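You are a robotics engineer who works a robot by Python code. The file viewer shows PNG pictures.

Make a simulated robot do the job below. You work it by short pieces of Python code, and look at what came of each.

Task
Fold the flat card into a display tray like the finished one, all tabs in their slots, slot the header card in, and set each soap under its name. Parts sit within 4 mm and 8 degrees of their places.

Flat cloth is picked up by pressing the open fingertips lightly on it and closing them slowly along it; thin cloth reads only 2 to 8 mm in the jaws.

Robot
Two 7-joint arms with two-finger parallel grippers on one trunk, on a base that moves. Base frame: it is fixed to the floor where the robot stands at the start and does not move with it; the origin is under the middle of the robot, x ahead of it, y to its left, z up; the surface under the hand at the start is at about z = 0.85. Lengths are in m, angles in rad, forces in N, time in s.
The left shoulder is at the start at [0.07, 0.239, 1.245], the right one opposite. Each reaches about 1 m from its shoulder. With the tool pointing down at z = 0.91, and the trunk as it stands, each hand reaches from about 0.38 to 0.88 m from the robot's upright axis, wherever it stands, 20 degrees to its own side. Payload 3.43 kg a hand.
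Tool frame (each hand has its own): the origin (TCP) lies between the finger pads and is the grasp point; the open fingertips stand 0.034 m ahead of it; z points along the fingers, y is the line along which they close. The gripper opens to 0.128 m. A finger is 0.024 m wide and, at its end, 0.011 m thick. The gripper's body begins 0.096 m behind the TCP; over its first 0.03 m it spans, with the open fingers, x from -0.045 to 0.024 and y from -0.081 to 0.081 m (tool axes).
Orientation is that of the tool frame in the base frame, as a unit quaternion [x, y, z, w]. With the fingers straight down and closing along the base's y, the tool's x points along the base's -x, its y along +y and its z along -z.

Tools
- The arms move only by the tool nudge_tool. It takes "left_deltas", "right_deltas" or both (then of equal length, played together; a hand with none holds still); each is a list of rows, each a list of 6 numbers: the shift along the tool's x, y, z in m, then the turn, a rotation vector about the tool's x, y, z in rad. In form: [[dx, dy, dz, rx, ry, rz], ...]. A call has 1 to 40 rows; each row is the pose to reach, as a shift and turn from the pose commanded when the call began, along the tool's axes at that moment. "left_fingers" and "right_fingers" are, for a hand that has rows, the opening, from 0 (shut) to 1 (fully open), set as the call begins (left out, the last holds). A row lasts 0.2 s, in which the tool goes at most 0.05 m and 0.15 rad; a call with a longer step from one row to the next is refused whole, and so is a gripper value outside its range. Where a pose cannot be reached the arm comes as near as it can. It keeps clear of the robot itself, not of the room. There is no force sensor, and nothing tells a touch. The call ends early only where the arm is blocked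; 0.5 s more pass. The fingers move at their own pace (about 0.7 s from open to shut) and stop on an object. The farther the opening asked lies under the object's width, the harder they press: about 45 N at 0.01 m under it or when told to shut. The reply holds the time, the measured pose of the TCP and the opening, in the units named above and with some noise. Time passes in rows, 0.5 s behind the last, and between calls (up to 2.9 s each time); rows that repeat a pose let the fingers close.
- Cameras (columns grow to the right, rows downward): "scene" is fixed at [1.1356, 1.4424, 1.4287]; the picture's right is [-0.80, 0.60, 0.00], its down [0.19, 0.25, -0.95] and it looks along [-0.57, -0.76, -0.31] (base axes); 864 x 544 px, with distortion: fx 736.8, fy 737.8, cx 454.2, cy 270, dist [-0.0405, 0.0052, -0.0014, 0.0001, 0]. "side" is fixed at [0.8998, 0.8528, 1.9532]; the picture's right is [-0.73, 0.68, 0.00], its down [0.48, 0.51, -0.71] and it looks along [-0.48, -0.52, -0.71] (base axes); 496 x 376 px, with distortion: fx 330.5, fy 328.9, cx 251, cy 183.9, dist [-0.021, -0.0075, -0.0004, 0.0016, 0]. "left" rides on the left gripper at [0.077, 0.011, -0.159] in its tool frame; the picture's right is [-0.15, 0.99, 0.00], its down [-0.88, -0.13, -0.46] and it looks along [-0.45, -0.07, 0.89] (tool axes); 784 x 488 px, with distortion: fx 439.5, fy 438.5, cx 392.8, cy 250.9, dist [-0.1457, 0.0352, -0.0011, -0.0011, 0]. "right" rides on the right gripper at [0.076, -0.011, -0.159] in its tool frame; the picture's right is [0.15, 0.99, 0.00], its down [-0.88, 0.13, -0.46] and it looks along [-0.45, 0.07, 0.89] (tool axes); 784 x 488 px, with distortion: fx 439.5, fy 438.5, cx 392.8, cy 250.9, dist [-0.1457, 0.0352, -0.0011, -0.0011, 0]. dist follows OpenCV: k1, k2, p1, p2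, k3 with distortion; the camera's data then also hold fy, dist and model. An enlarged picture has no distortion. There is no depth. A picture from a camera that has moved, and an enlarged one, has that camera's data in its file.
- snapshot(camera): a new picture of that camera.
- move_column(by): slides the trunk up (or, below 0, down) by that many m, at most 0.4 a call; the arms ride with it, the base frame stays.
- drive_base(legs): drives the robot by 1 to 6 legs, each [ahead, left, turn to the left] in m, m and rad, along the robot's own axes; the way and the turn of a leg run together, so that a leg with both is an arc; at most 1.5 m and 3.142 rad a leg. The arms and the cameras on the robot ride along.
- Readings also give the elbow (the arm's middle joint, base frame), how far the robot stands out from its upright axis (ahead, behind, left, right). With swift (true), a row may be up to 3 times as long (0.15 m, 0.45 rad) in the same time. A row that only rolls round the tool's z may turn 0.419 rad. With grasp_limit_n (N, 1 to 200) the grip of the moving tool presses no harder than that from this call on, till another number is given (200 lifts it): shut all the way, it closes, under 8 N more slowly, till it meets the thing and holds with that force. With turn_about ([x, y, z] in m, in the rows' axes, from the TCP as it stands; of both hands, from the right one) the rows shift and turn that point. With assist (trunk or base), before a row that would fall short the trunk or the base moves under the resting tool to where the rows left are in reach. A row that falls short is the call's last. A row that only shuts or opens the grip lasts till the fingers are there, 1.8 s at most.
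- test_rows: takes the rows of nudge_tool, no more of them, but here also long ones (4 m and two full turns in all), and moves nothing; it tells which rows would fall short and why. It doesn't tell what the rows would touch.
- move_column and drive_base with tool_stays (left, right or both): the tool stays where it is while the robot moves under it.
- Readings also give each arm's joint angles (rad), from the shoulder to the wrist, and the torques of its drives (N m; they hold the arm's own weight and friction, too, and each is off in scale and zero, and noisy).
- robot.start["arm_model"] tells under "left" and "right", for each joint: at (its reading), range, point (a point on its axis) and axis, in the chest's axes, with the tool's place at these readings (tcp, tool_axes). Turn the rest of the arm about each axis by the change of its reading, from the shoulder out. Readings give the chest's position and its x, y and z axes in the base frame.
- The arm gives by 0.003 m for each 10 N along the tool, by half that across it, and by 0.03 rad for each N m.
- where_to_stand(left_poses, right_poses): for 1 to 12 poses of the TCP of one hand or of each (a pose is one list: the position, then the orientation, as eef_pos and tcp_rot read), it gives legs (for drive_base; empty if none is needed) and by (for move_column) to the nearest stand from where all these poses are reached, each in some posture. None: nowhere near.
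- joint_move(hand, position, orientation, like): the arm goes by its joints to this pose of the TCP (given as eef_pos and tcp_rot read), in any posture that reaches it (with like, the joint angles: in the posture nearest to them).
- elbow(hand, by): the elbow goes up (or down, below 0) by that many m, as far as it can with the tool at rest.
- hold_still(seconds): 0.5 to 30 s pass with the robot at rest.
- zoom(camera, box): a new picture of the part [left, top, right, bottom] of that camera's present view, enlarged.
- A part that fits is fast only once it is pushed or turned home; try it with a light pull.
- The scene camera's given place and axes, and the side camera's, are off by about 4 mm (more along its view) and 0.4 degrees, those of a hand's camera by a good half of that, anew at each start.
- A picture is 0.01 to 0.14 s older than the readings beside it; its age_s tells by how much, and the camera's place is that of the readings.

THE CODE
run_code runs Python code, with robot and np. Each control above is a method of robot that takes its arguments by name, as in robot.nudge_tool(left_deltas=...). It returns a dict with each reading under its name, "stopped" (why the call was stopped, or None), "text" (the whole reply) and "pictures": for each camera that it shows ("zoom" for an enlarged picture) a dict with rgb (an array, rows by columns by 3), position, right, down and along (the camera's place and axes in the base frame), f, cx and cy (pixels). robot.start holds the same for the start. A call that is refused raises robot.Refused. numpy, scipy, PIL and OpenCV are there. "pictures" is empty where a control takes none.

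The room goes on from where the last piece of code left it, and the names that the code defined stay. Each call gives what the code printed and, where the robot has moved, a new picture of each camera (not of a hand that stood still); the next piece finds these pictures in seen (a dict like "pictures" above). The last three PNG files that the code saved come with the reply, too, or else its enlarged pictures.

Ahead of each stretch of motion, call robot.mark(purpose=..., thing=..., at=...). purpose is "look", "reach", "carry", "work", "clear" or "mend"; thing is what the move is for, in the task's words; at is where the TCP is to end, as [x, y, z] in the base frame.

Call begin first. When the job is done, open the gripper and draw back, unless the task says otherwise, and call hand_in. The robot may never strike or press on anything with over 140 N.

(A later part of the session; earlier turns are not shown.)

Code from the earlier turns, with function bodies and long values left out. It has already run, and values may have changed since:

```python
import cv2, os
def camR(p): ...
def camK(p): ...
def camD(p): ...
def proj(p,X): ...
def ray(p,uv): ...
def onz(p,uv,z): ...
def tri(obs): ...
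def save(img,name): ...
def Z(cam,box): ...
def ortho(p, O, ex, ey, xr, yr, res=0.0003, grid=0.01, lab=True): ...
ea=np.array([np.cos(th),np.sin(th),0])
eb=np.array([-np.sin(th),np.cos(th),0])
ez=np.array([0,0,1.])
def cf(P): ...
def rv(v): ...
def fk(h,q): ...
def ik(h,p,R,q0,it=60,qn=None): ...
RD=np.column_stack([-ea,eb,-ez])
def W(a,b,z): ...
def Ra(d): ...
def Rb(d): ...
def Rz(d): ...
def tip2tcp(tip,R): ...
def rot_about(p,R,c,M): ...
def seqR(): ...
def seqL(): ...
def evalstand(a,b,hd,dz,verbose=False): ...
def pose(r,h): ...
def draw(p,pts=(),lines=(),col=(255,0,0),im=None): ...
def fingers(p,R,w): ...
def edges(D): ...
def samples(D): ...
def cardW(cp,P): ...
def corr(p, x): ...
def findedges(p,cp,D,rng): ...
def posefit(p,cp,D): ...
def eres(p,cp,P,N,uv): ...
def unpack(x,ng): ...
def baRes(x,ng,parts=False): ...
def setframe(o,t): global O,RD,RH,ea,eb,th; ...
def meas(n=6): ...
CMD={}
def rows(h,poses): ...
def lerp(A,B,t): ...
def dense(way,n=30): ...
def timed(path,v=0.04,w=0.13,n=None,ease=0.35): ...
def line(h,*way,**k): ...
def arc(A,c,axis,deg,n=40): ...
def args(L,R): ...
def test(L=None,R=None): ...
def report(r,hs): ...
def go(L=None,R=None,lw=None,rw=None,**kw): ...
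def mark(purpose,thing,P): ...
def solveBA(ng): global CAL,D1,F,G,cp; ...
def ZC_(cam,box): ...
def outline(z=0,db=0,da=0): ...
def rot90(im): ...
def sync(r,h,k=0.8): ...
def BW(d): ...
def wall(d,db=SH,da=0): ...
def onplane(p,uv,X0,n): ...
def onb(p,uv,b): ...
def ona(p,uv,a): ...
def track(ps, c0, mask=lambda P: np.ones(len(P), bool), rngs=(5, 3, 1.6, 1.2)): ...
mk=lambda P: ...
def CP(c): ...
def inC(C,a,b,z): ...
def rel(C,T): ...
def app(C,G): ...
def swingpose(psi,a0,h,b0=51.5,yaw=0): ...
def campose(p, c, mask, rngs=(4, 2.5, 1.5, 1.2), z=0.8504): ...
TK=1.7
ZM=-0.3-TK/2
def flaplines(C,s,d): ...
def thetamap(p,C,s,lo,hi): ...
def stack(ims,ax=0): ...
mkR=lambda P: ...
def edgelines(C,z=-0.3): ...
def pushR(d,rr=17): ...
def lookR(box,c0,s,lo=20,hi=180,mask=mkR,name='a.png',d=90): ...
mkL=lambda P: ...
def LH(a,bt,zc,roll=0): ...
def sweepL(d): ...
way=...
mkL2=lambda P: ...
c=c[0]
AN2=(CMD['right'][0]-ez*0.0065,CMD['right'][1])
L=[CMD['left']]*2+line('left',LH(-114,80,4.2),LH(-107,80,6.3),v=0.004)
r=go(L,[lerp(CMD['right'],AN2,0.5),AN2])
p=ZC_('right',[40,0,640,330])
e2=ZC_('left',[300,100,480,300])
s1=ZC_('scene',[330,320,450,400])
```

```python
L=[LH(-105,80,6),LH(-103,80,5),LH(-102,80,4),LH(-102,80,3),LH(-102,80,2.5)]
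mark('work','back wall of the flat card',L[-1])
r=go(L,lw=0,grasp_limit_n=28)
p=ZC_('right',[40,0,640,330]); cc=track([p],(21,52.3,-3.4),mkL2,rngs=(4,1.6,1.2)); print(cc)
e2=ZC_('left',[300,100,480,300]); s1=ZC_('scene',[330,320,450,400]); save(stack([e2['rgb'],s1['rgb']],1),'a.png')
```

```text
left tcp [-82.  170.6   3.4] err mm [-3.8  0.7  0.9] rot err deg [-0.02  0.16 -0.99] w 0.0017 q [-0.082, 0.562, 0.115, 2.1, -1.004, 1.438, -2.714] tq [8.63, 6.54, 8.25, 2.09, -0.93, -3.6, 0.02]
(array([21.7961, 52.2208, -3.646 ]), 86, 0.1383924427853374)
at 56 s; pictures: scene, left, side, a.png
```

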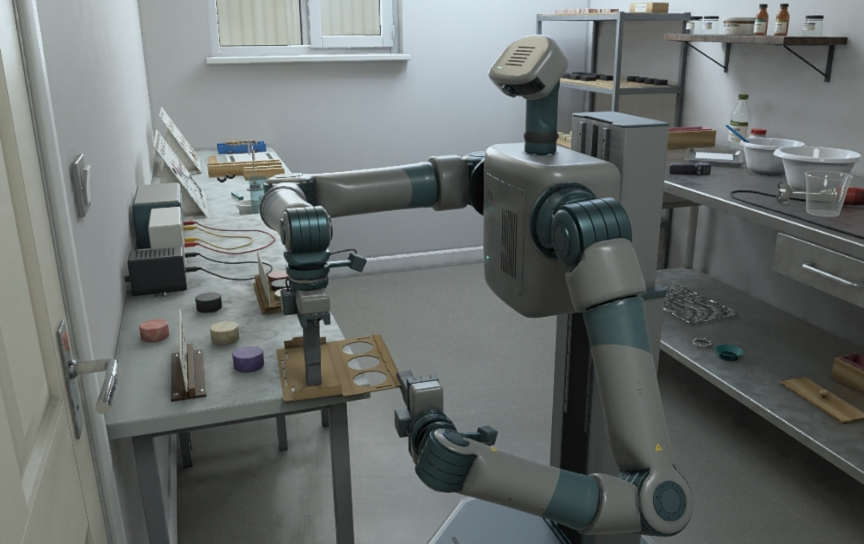

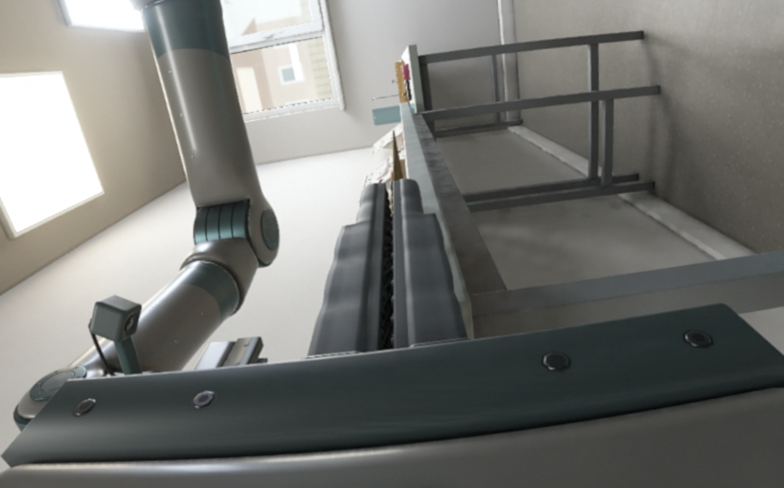

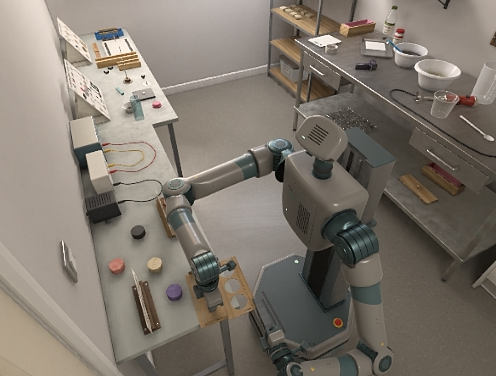

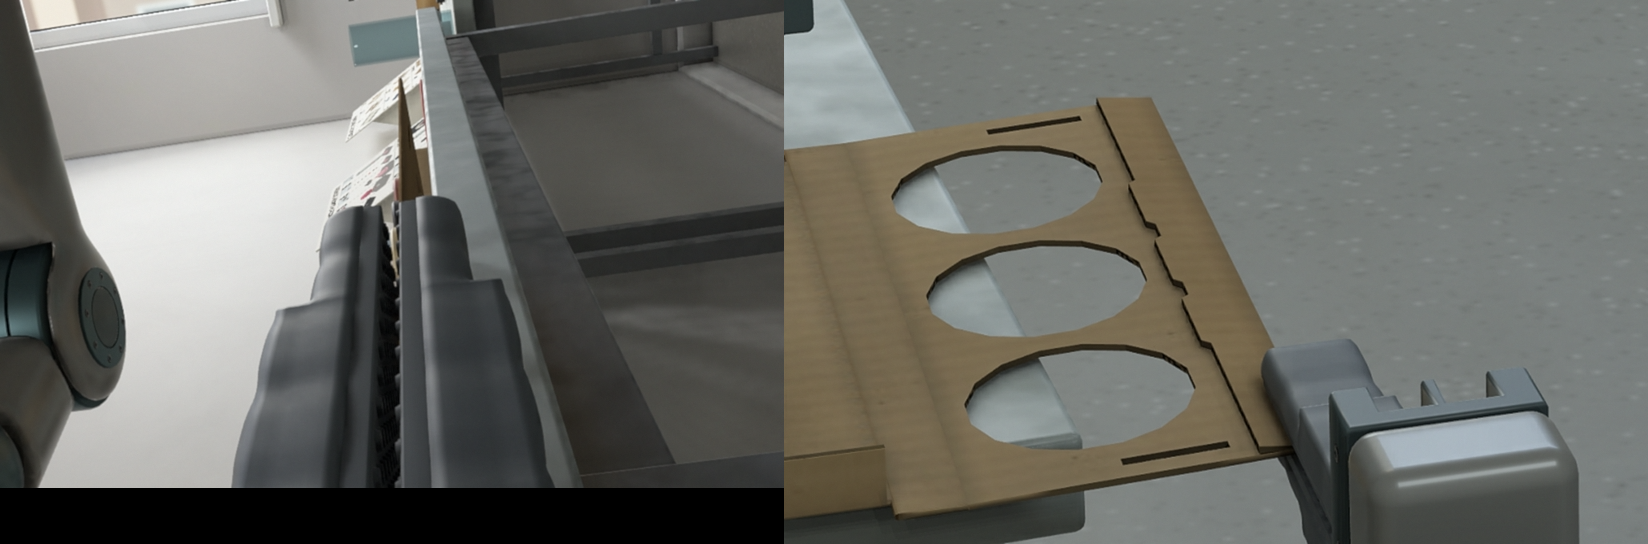

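```python
s1=ZC_('scene',[378,372,408,392]); s2=ZC_('scene',[362,322,392,342]); save(stack([s1['rgb'],s2['rgb']],1),'a.png')
```

```text
at 56 s; pictures: a.png
```

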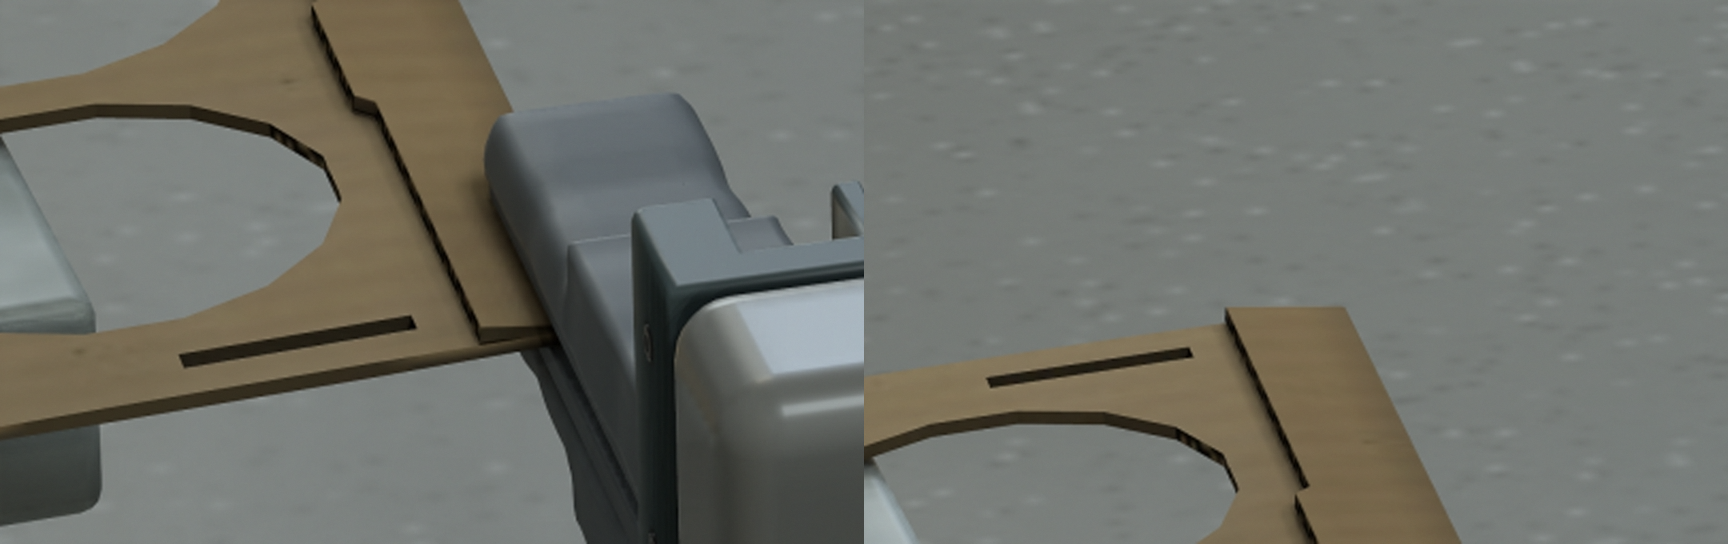

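```python
CL=CP((20.8,52.2,-3.5))
T=LH(-90,106.5,1.0)
L=[(CMD['left'][0]-ea*0.003,CMD['left'][1])]*2
L+=timed(dense([L[-1],LH(-100,90,3),T]),v=0.012)
AN3=(CMD['right'][0]+ez*0.004,CMD['right'][1])
mark('reach','deck of the flat card',T)
r=go(L,[CMD['right'],CMD['right'],AN3],lw=40)
p=ZC_('right',[40,0,640,330]); cc=track([p],(21,52.3,-3.5),mkL2,rngs=(4,1.6,1.2)); print(cc); c=cc[0]
e2=ZC_('left',[280,100,480,330]); s1=ZC_('scene',[345,320,435,400]); s2=ZC_('side',[222,290,282,335])
save(stack([stack([e2['rgb'],s1['rgb']],1),cv2.resize(s2['rgb'],None,fx=1.5,fy=1.5)]),'a.png')
```

```text
left tcp [-59.7 197.8   2.4] err mm [ 0.8 -0.2  1.4] rot err deg [ 0.3  0.2 -0. ] w 0.0398 q [-0.04, 0.59, 0.134, 2.012, -0.965, 1.489, -2.744] tq [7.19, 9.24, 6.72, 4.89, 0.86, -0.39, -0.03]
right tcp [ 63.9 104.   34.5] err mm [ 1.2 -1.8  3.8] rot err deg [ 0.06 -0.45 -0.16] w 0.0 q [1.546, 0.014, -1.491, 1.63, -1.6, 1.651, -1.52] tq [16.0, -1.35, 4.44, 3.25, 1.18, -0.56, 0.03]
(array([21.3773, 51.9437, -3.4726]), 87, 0.14352038952319685)
at 58 s; pictures: scene, left, side, a.png
```

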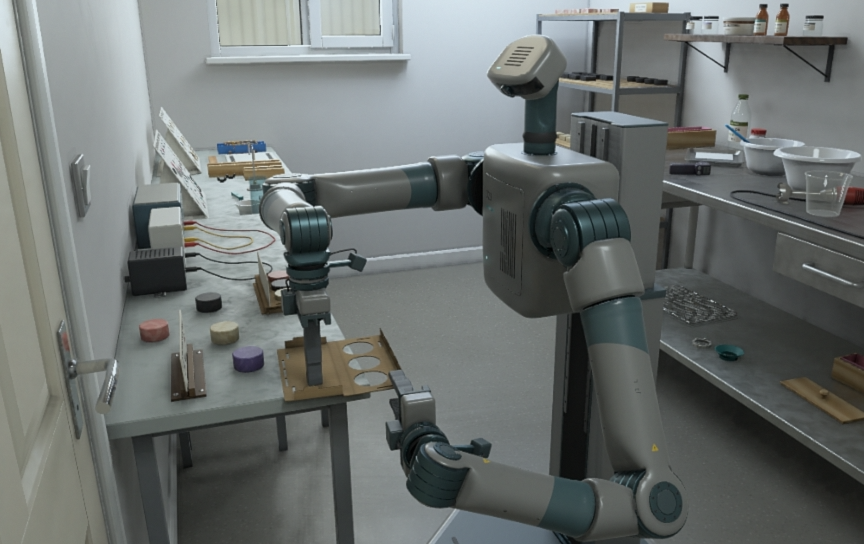

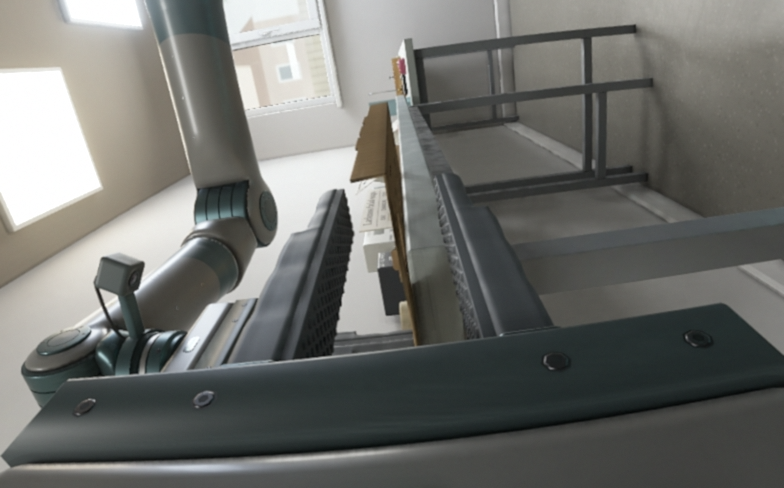

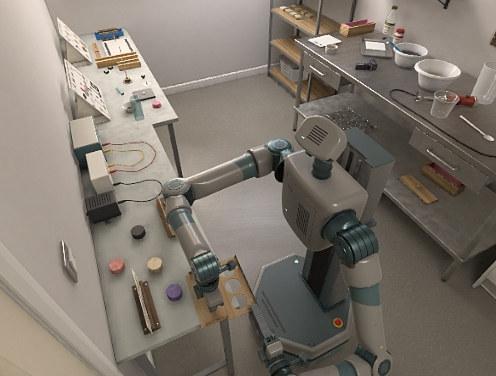

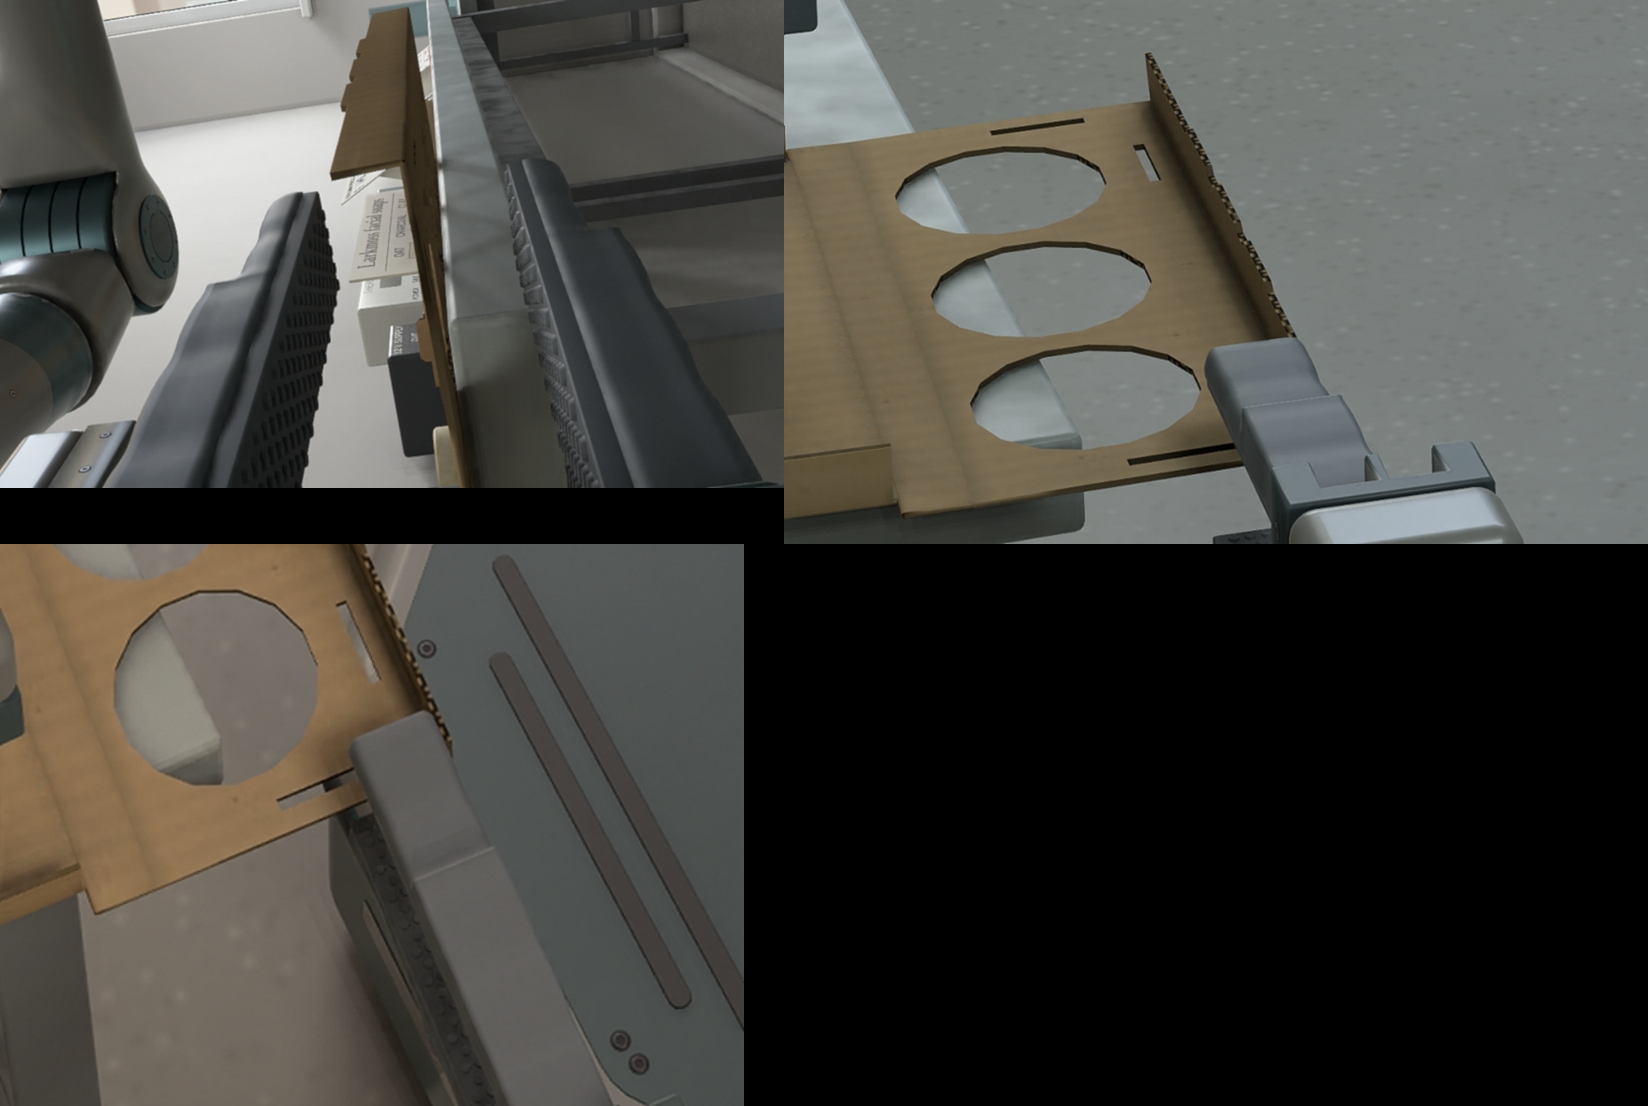

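```python
C=CP(c); mkD=lambda P:(P[:,0]<-2)&(P[:,0]>-104)
s2=ZC_('side',[205,255,285,335])
q2=campose(s2,c,mkL2,rngs=(5,4,2.5,1.5,1.2)); qs=campose(s1,c,mkD,rngs=(4,2.5,1.5,1.2))
def wall(C,d):
    t=np.radians(d); out=[]
    for o in (TK/2,-TK/2):
        out.append([inC(C,-106.7-l*np.cos(t)+o*np.sin(t),b,ZM+l*np.sin(t)+o*np.cos(t)) for l,b in [(0,-113.2),(15.7,-113.2),(15.7,113.2),(0,113.2)]])
    return out
pl,Rl=pose(r,'left')
s2b=ZC_('side',[240,305,275,335]); 
def samecam(q,p): 
    o=dict(p); o.update({k:q[k] for k in ('position','right','down','along')}); return o
s2b=samecam(q2,s2b); s1b=samecam(qs,ZC_('scene',[365,320,405,345]))
e2=ZC_('left',[325,140,455,250])
save(stack([stack([cv2.resize(draw(s2b,lines=edgelines(C)+fingers(pl,Rl,0.0398)),None,fx=1.5,fy=1.5),draw(s1b,lines=wall(C,90))],1),draw(e2,lines=wall(C,90)+edgelines(C)+fingers(pl,Rl,0.0398))]),'a.png')
```

```text
campose 61 0.095 [ 3.   3.   1.2  0.7 -2.6  2.8]
campose 43 0.121 [ 1.8 -3.7  1.6 -6.7  0.8 23. ]
at 58 s; pictures: a.png
```

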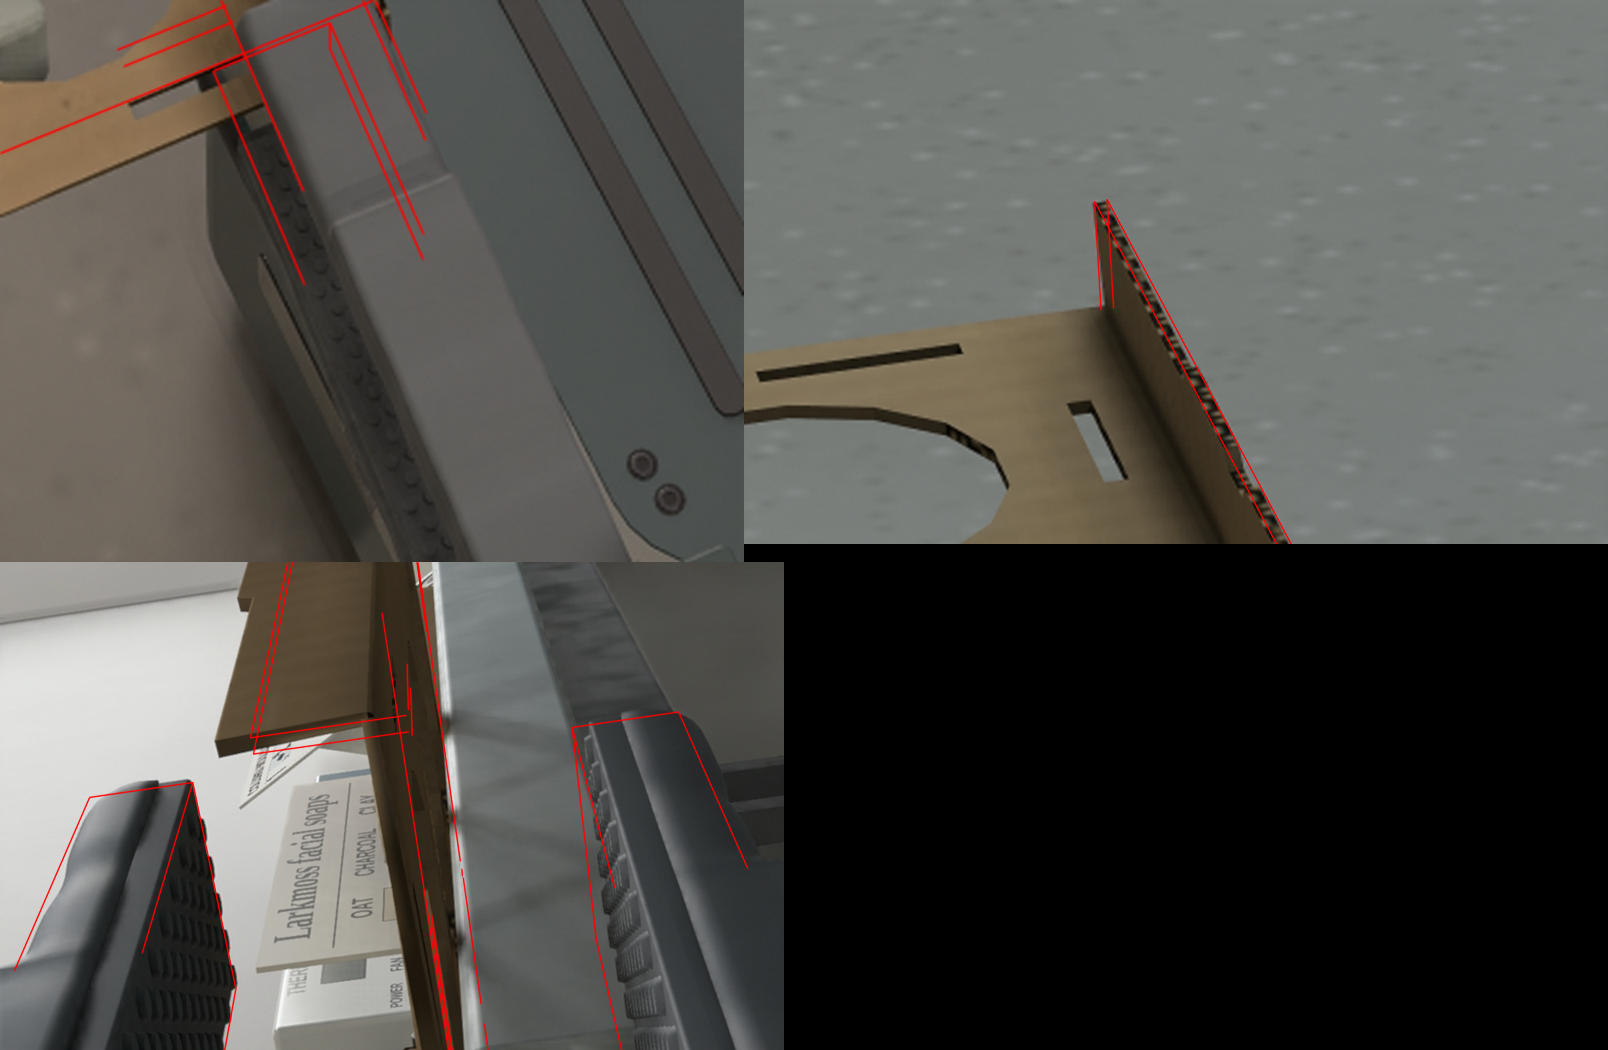

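```python
sync(r,'left',0.8)
CL=CP((21.0,52.0,-3.47))
T=LH(-90,107.8,0.6)
mark('reach','deck of the flat card',T)
r=go([T]*5,lw=0,grasp_limit_n=200)
e2=ZC_('left',[325,100,455,250]); s1=ZC_('scene',[345,330,435,410]); s2=ZC_('side',[240,305,275,335])
save(stack([stack([draw(e2,lines=wall(C,90)+edgelines(C)),s1['rgb']],1),cv2.resize(s2['rgb'],None,fx=1.5,fy=1.5)]),'a.png')
```

```text
left tcp [-62.2 198.6   0.8] err mm [-2.  -0.4  0.2] rot err deg [-0.16 -0.02  0.13] w 0.0006 q [-0.045, 0.583, 0.136, 2.005, -0.962, 1.492, -2.756] tq [6.84, 8.22, 6.6, 5.45, 0.89, -0.15, -0.07]
at 59 s; pictures: scene, left, side, a.png
```

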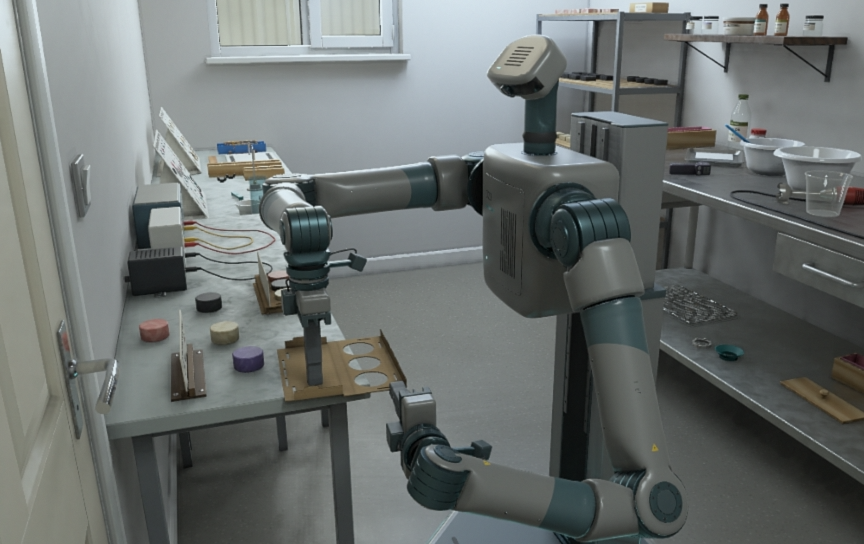

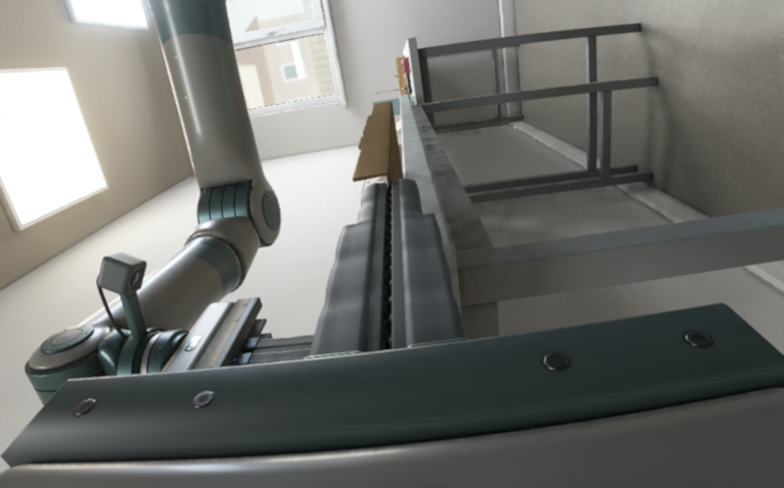

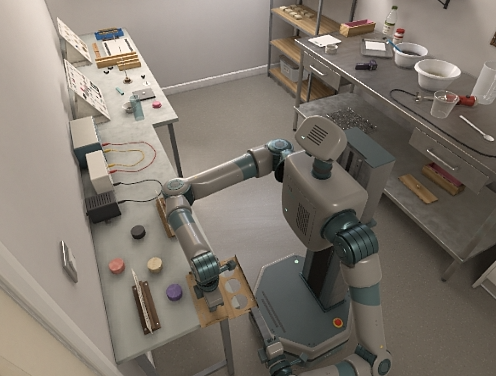

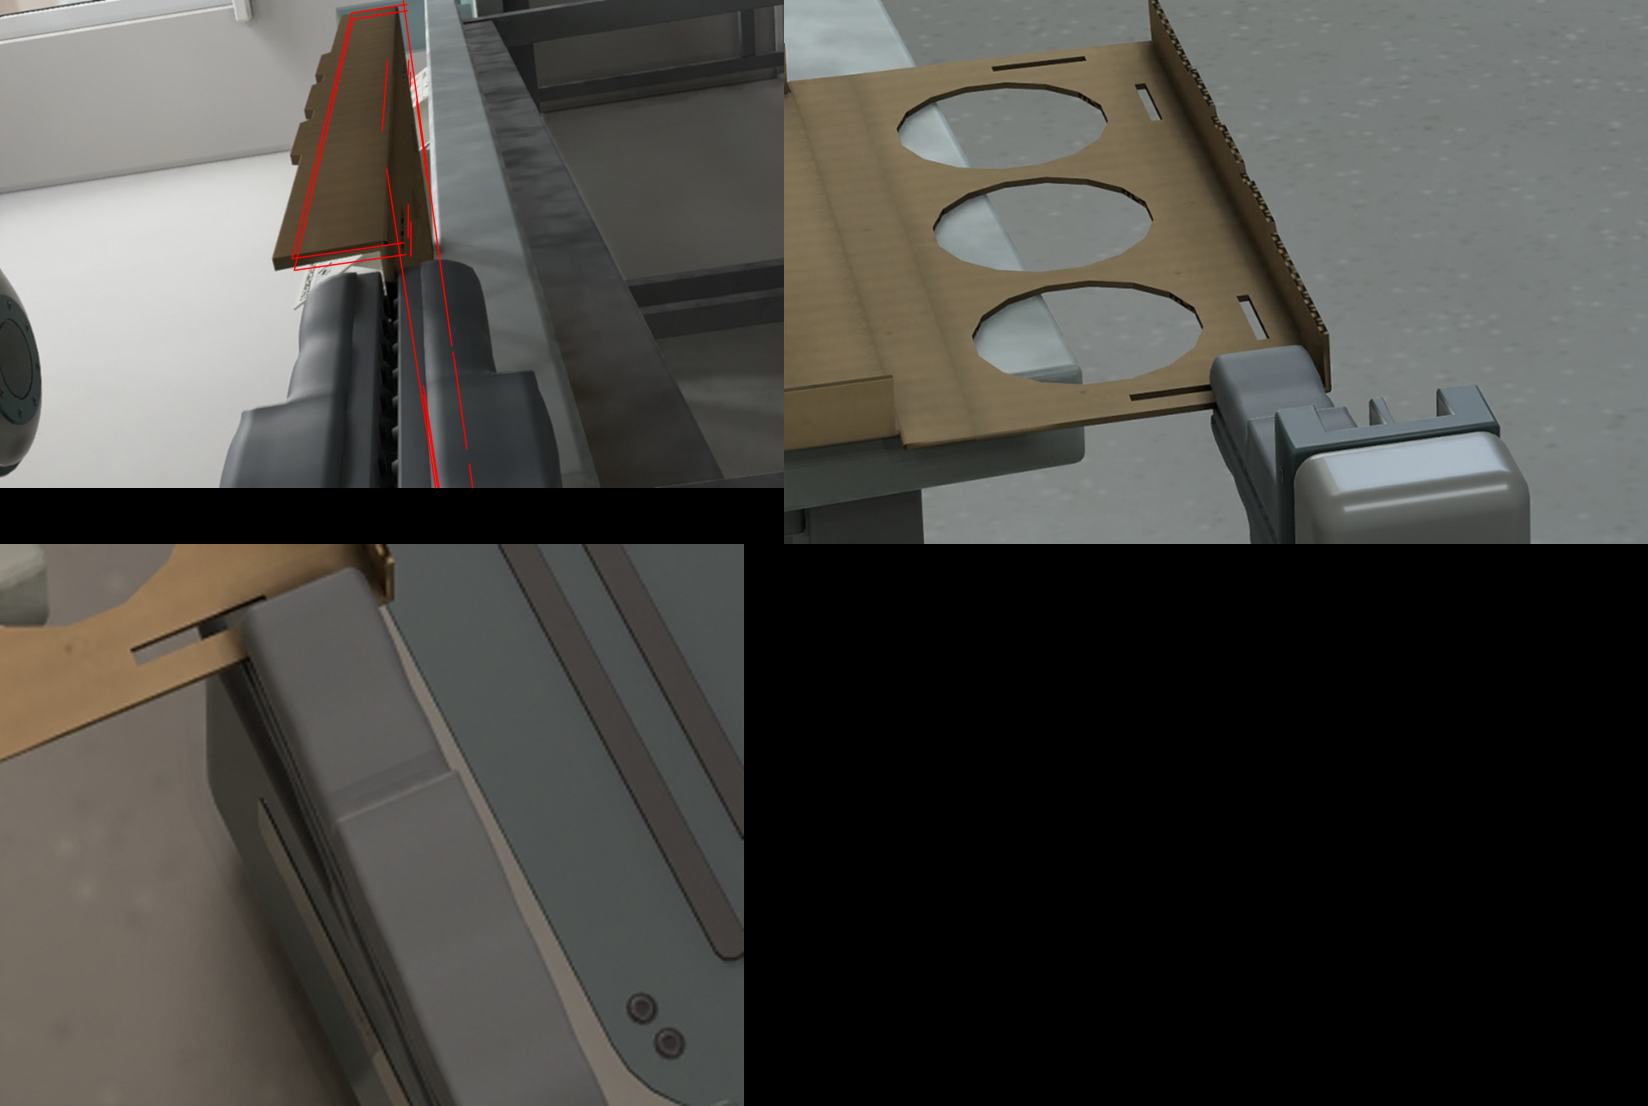

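```python
sync(r,'left',0.5)
G0=rel(CL,CMD['left'])
def lid(C,t1,t2,dz=0):
    T=app(C,G0); ax=C[1]@eb
    T=rot_about(T[0],T[1],inC(C,-18.85,0,0.2),rv(ax*np.radians(t2)))
    T=rot_about(T[0],T[1],inC(C,-1.35,0,0.2),rv(ax*np.radians(t1)))
    return (T[0]+ez*dz/1000,T[1])
L=timed([lid(CL,d,4*(d/88)**2) for d in np.linspace(0,88,45)],w=0.115); print(len(L)); test(L)
mark('work','front wall of the flat card',L[-1])
r=go(L)
s1=ZC_('scene',[265,290,425,410]); e2=ZC_('left',[130,60,530,340]); p=ZC_('right',[0,0,784,330])
save(stack([stack([s1['rgb'],e2['rgb']],1),p['rgb']]),'a.png')
```

```text
16
every row is in reach
left tcp [ 30.1 193.9  88.8] err mm [-0.5  0.7 -1. ] rot err deg [ 0.02  0.64 -0.32] w 0.0006 q [0.361, 0.906, -0.309, 1.895, -0.689, 1.187, -1.211] tq [14.18, 10.43, 14.5, 2.76, 1.61, -1.83, -0.15]
at 63 s; pictures: scene, left, side, a.png
```

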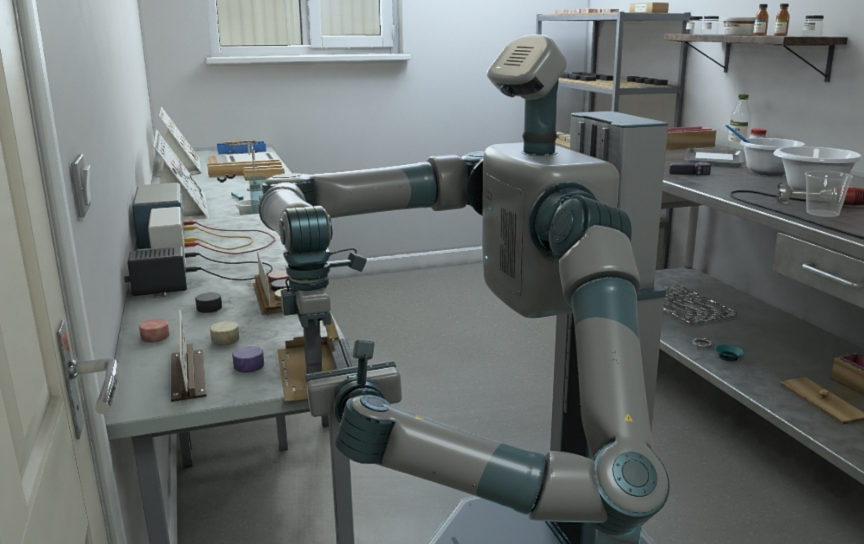

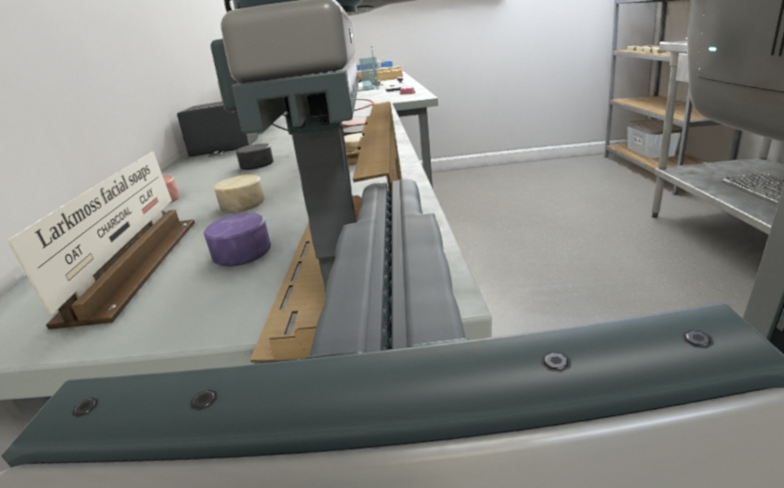

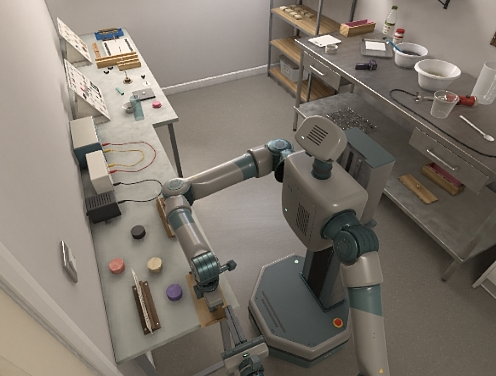

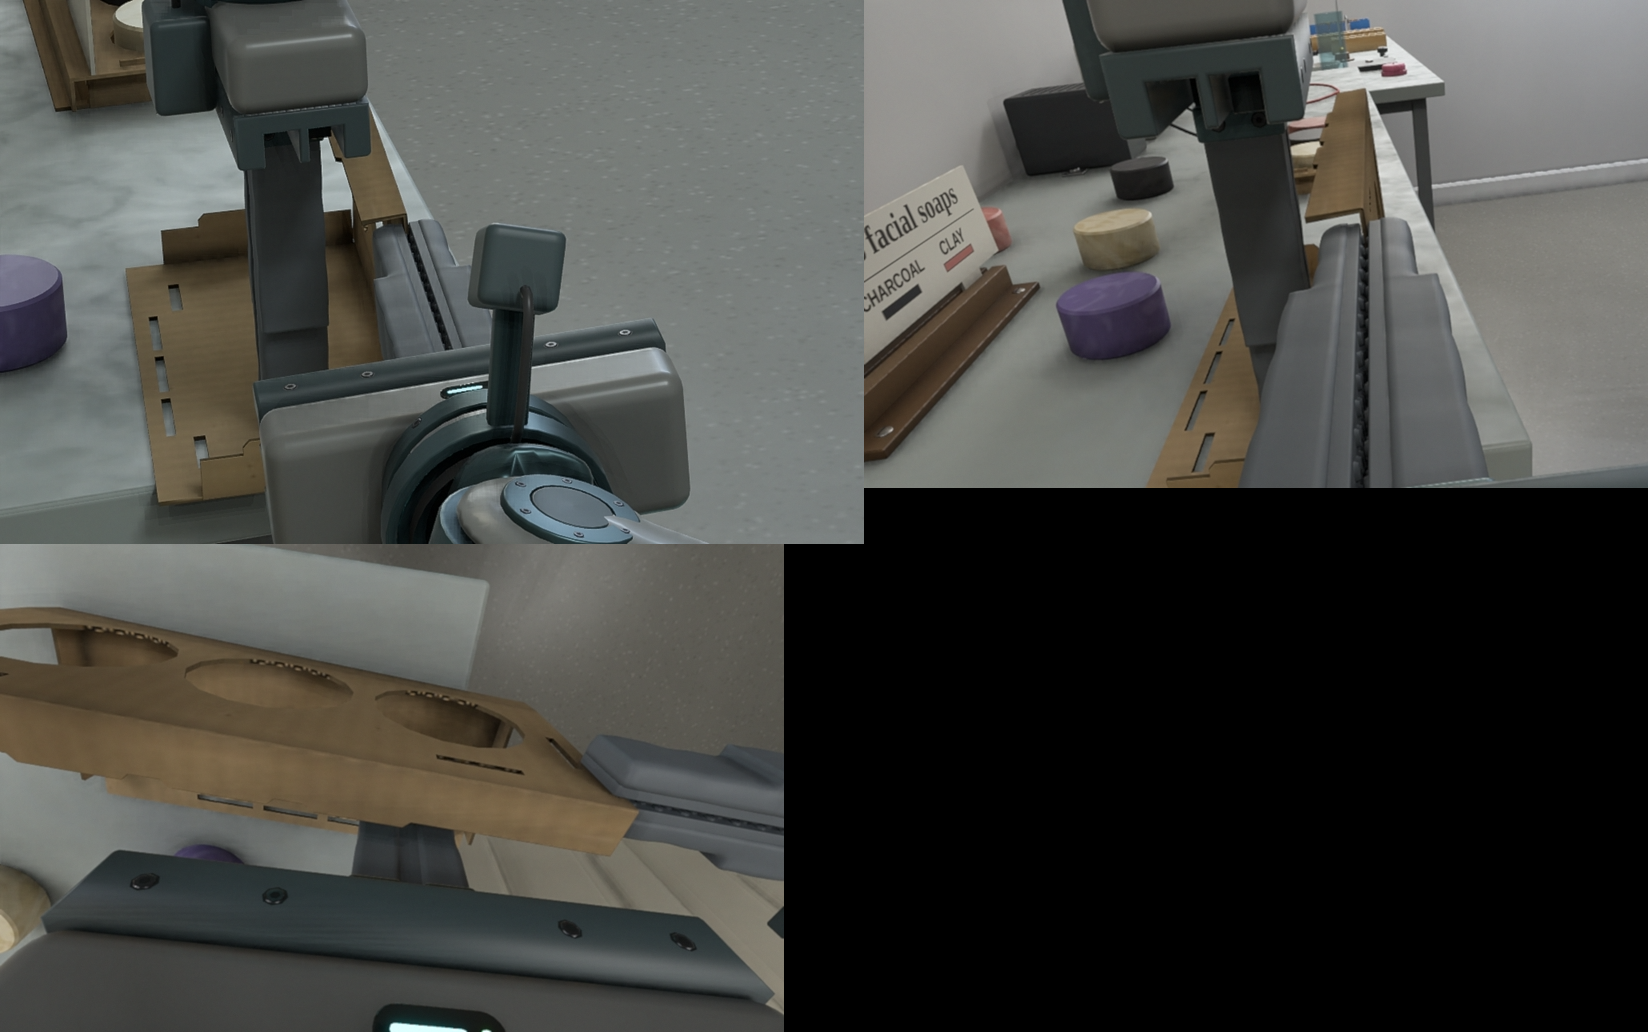

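```python
c_a=np.array([21.0,52.0,-3.47]); c_b=np.array([5.,5.,0.]); CF=CP(c_b)
def sm(x): x=min(1,max(0,x)); return x*x*(3-2*x)
N=20; L=[]
for k in range(1,N+1):
    ua=sm((k-1)/6); ub=sm((k-4)/14); ut=min(1,max(0,(k-3)/17)); ut=ut-0.25*np.sin(2*np.pi*ut)/(2*np.pi)
    cc=c_a+(c_b-c_a)*np.array([ua,ub,ub]); L.append(lid(CP(cc),88,4+74*ut,dz=0.5))
HOV=(inC(CF,74,0,62+34),RD)
p0,R0=CMD['right']
Rr=[(p0+ez*0.012,R0),(p0+ez*0.045+ea*0.010,R0),(p0+ez*0.085+ea*0.022-eb*0.004,R0),(p0+ez*0.112+ea*0.030-eb*0.014,R0)]
Rr+=timed(dense([Rr[-1],(W(95,60,155),RD),(W(92,20,140),RD),(W(85,7,115),RD),HOV]),n=16)
test(L,Rr)
mark('work','deck of the flat card',L[-1])
r=go(L,Rr)
s1=ZC_('scene',[265,310,385,400]); e2=ZC_('left',[200,0,600,300]); p=ZC_('right',[130,0,680,330])
save(stack([stack([s1['rgb'],e2['rgb']],1),p['rgb']]),'a.png')
```

```text
every row is in reach
left tcp [ 73.5 147.9  34.5] err mm [ 0.3  1.4 -0.7] rot err deg [-0.25 -0.14 -0.32] w 0.0006 q [0.552, 0.932, -0.723, 1.799, -0.571, 0.97, -0.183] tq [12.56, 8.07, 10.72, 3.54, 0.53, -0.04, -0.03]
right tcp [79.5  5.  95.9] err mm [ 0.5  0.  -0.1] rot err deg [ 0.02 -0.11 -0.16] w 0.0 q [1.663, 0.239, -1.473, 1.775, -1.464, 1.669, -1.599] tq [21.21, 2.61, 8.3, 0.19, -0.41, -0.22, 0.12]
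at 67 s; pictures: scene, right, left, side, a.png
```

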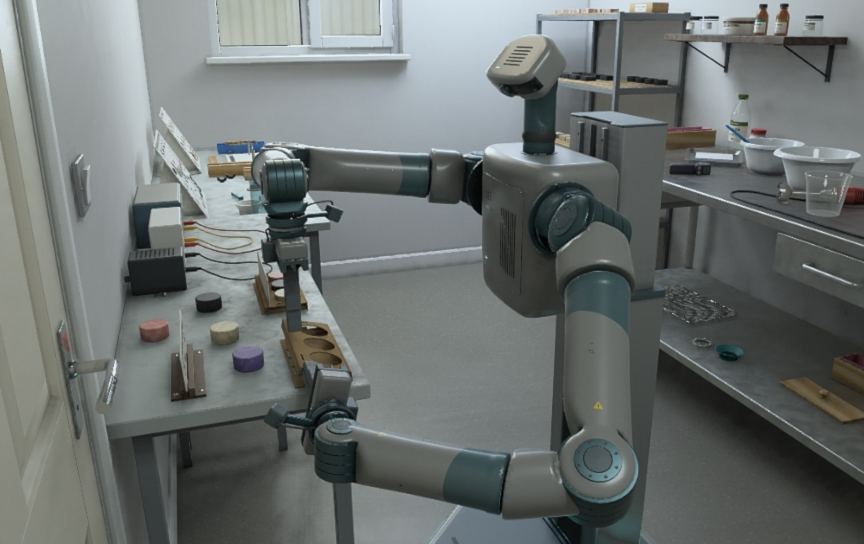

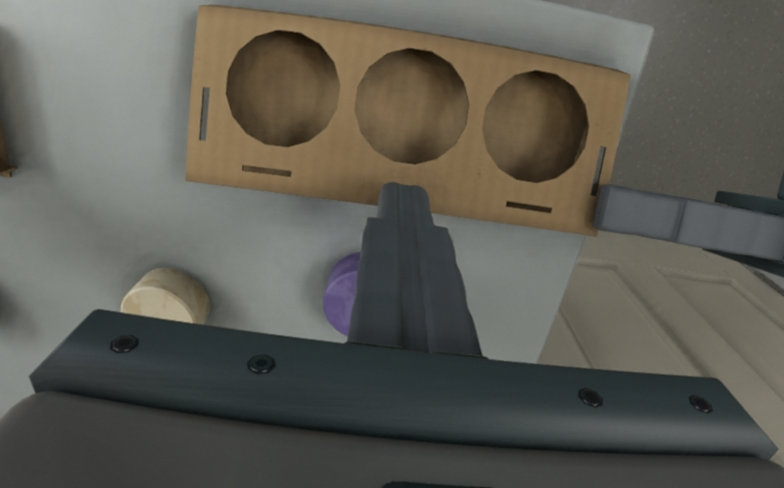

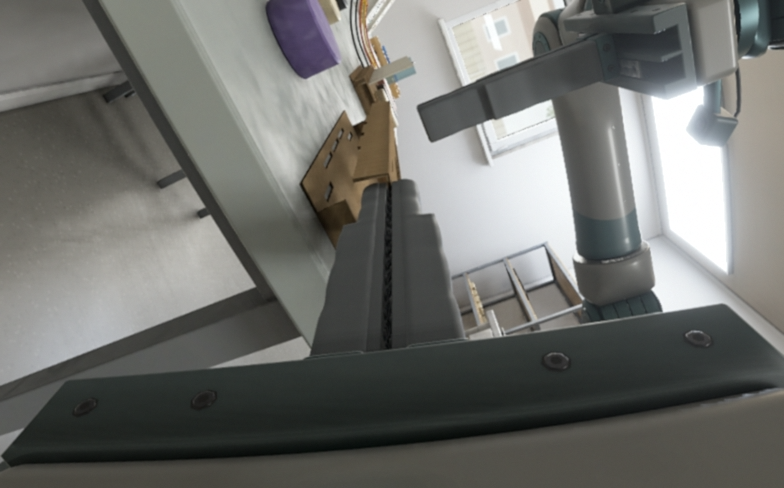

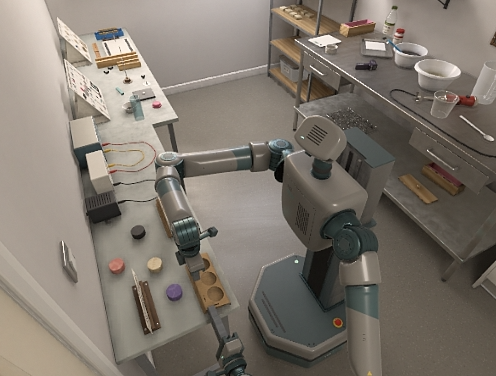

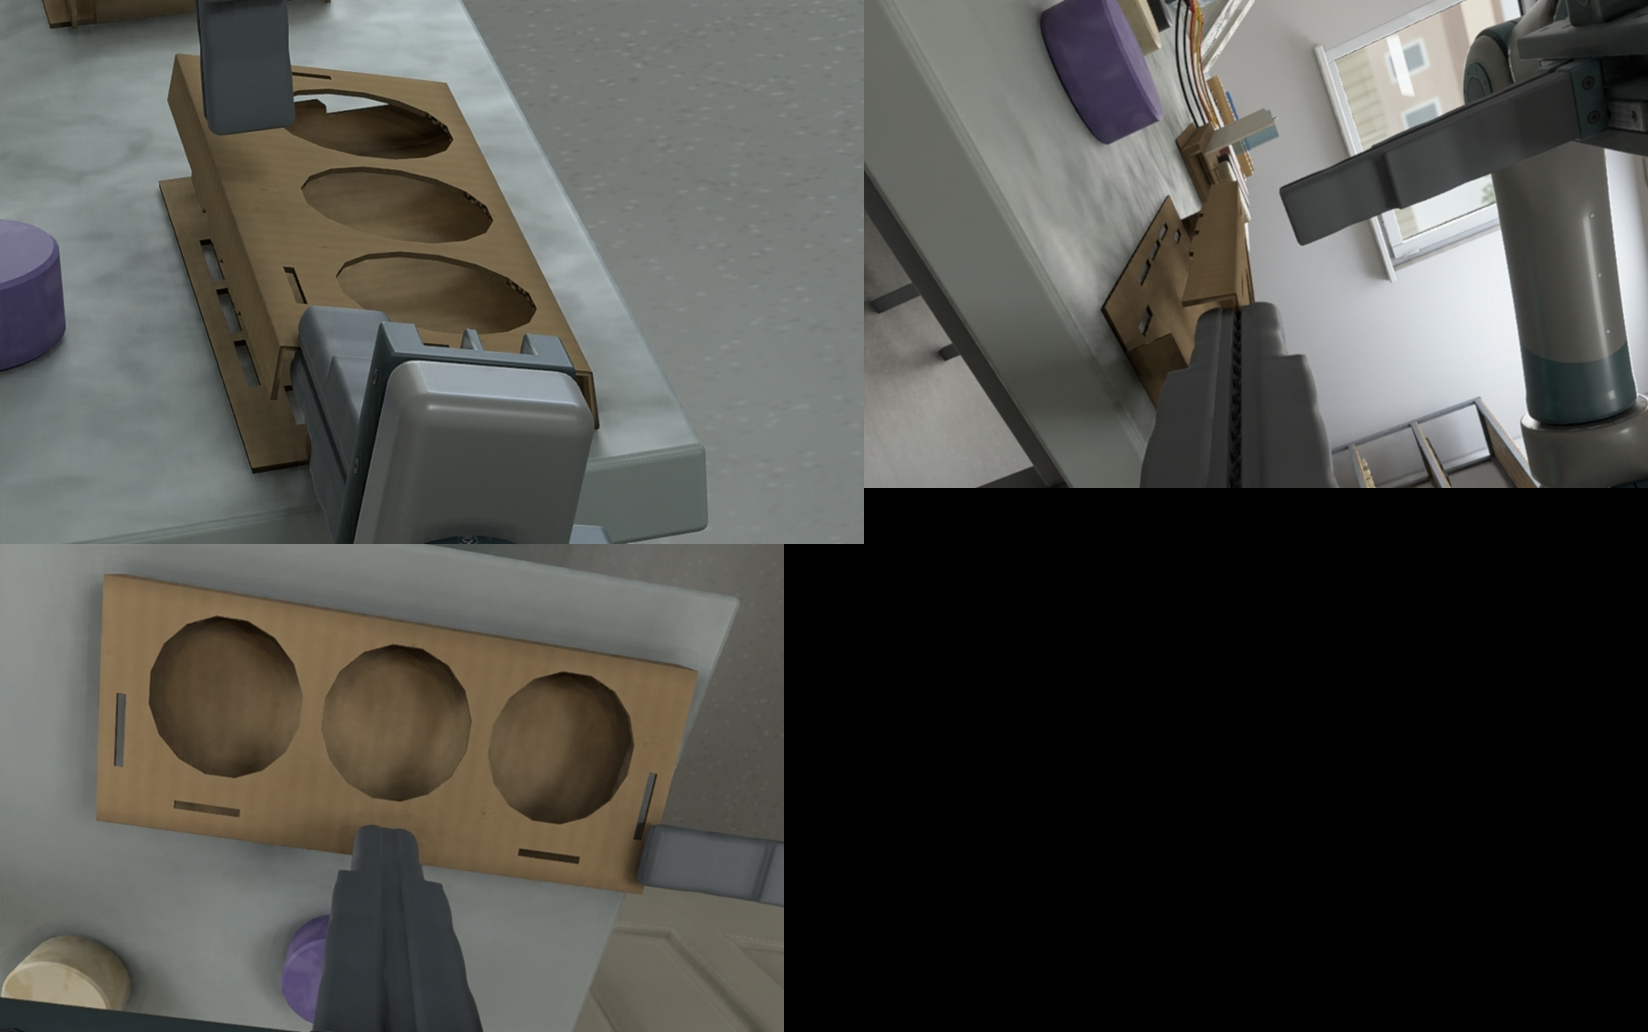

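```python
def traylines(C,t1=90,t2=90,t3=90):
    def pt(a,b,o,lev):  # flat coordinates -> folded; o: offset to the inner face
        v=np.array([a,ZM+o])
        for ca,t,l in ((-106.7,t3,3),(-18.85,t2,2),(-1.35,t1,1)):
            if lev>=l:
                cc,ss=np.cos(np.radians(t)),np.sin(np.radians(t)); d=v-[ca,ZM]; v=np.array([ca+cc*d[0]+ss*d[1],ZM-ss*d[0]+cc*d[1]])
        return inC(C,v[0],b,v[1])
    o=-TK/2; L=[]
    L.append([pt(a,b,o,1) for a,b in [(-1.35,113.2),(-18.85,113.2),(-18.85,-113.2),(-1.35,-113.2)]])
    L.append([pt(a,b,o,2) for a,b in [(-18.85,113.2),(-106.7,113.2),(-106.7,-113.2),(-18.85,-113.2),(-18.85,113.2)]])
    L.append([pt(a,b,o,3) for a,b in [(-106.7,113.2),(-122.4,113.2),(-122.4,-113.2),(-106.7,-113.2)]])
    for s in (1,-1):
        L.append([pt(a,s*b,o,2) for a,b in [(-58,103.4),(-84.8,103.4),(-84.8,106.8),(-58,106.8),(-58,103.4)]])
        L.append([pt(a,s*b,o,2) for a,b in [(-95.1,57),(-95.1,82.6),(-98.2,82.6),(-98.2,57),(-95.1,57)]])
    L.append([pt(a,b,TK/2,0) for a,b in [(79,105.2),(94.6,105.2),(94.6,-105.2),(79,-105.2)]])
    for b0 in (-38,0,38): L.append([pt(a,b0+b,TK/2,0) for a,b in [(84.8,-16),(84.8,16),(88.2,16),(88.2,-16),(84.8,-16)]])
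    return L
s1=ZC_('scene',[275,312,365,395]); s2=ZC_('scene',[335,360,365,385]); e2=ZC_('left',[290,90,420,260])
save(stack([stack([draw(s1,lines=traylines(CF,88,78,89)),s2['rgb']],1),stack([e2['rgb'],draw(e2,lines=traylines(CF,88,78,89))],1)]),'a.png')
```

```text
at 67 s; pictures: a.png
```

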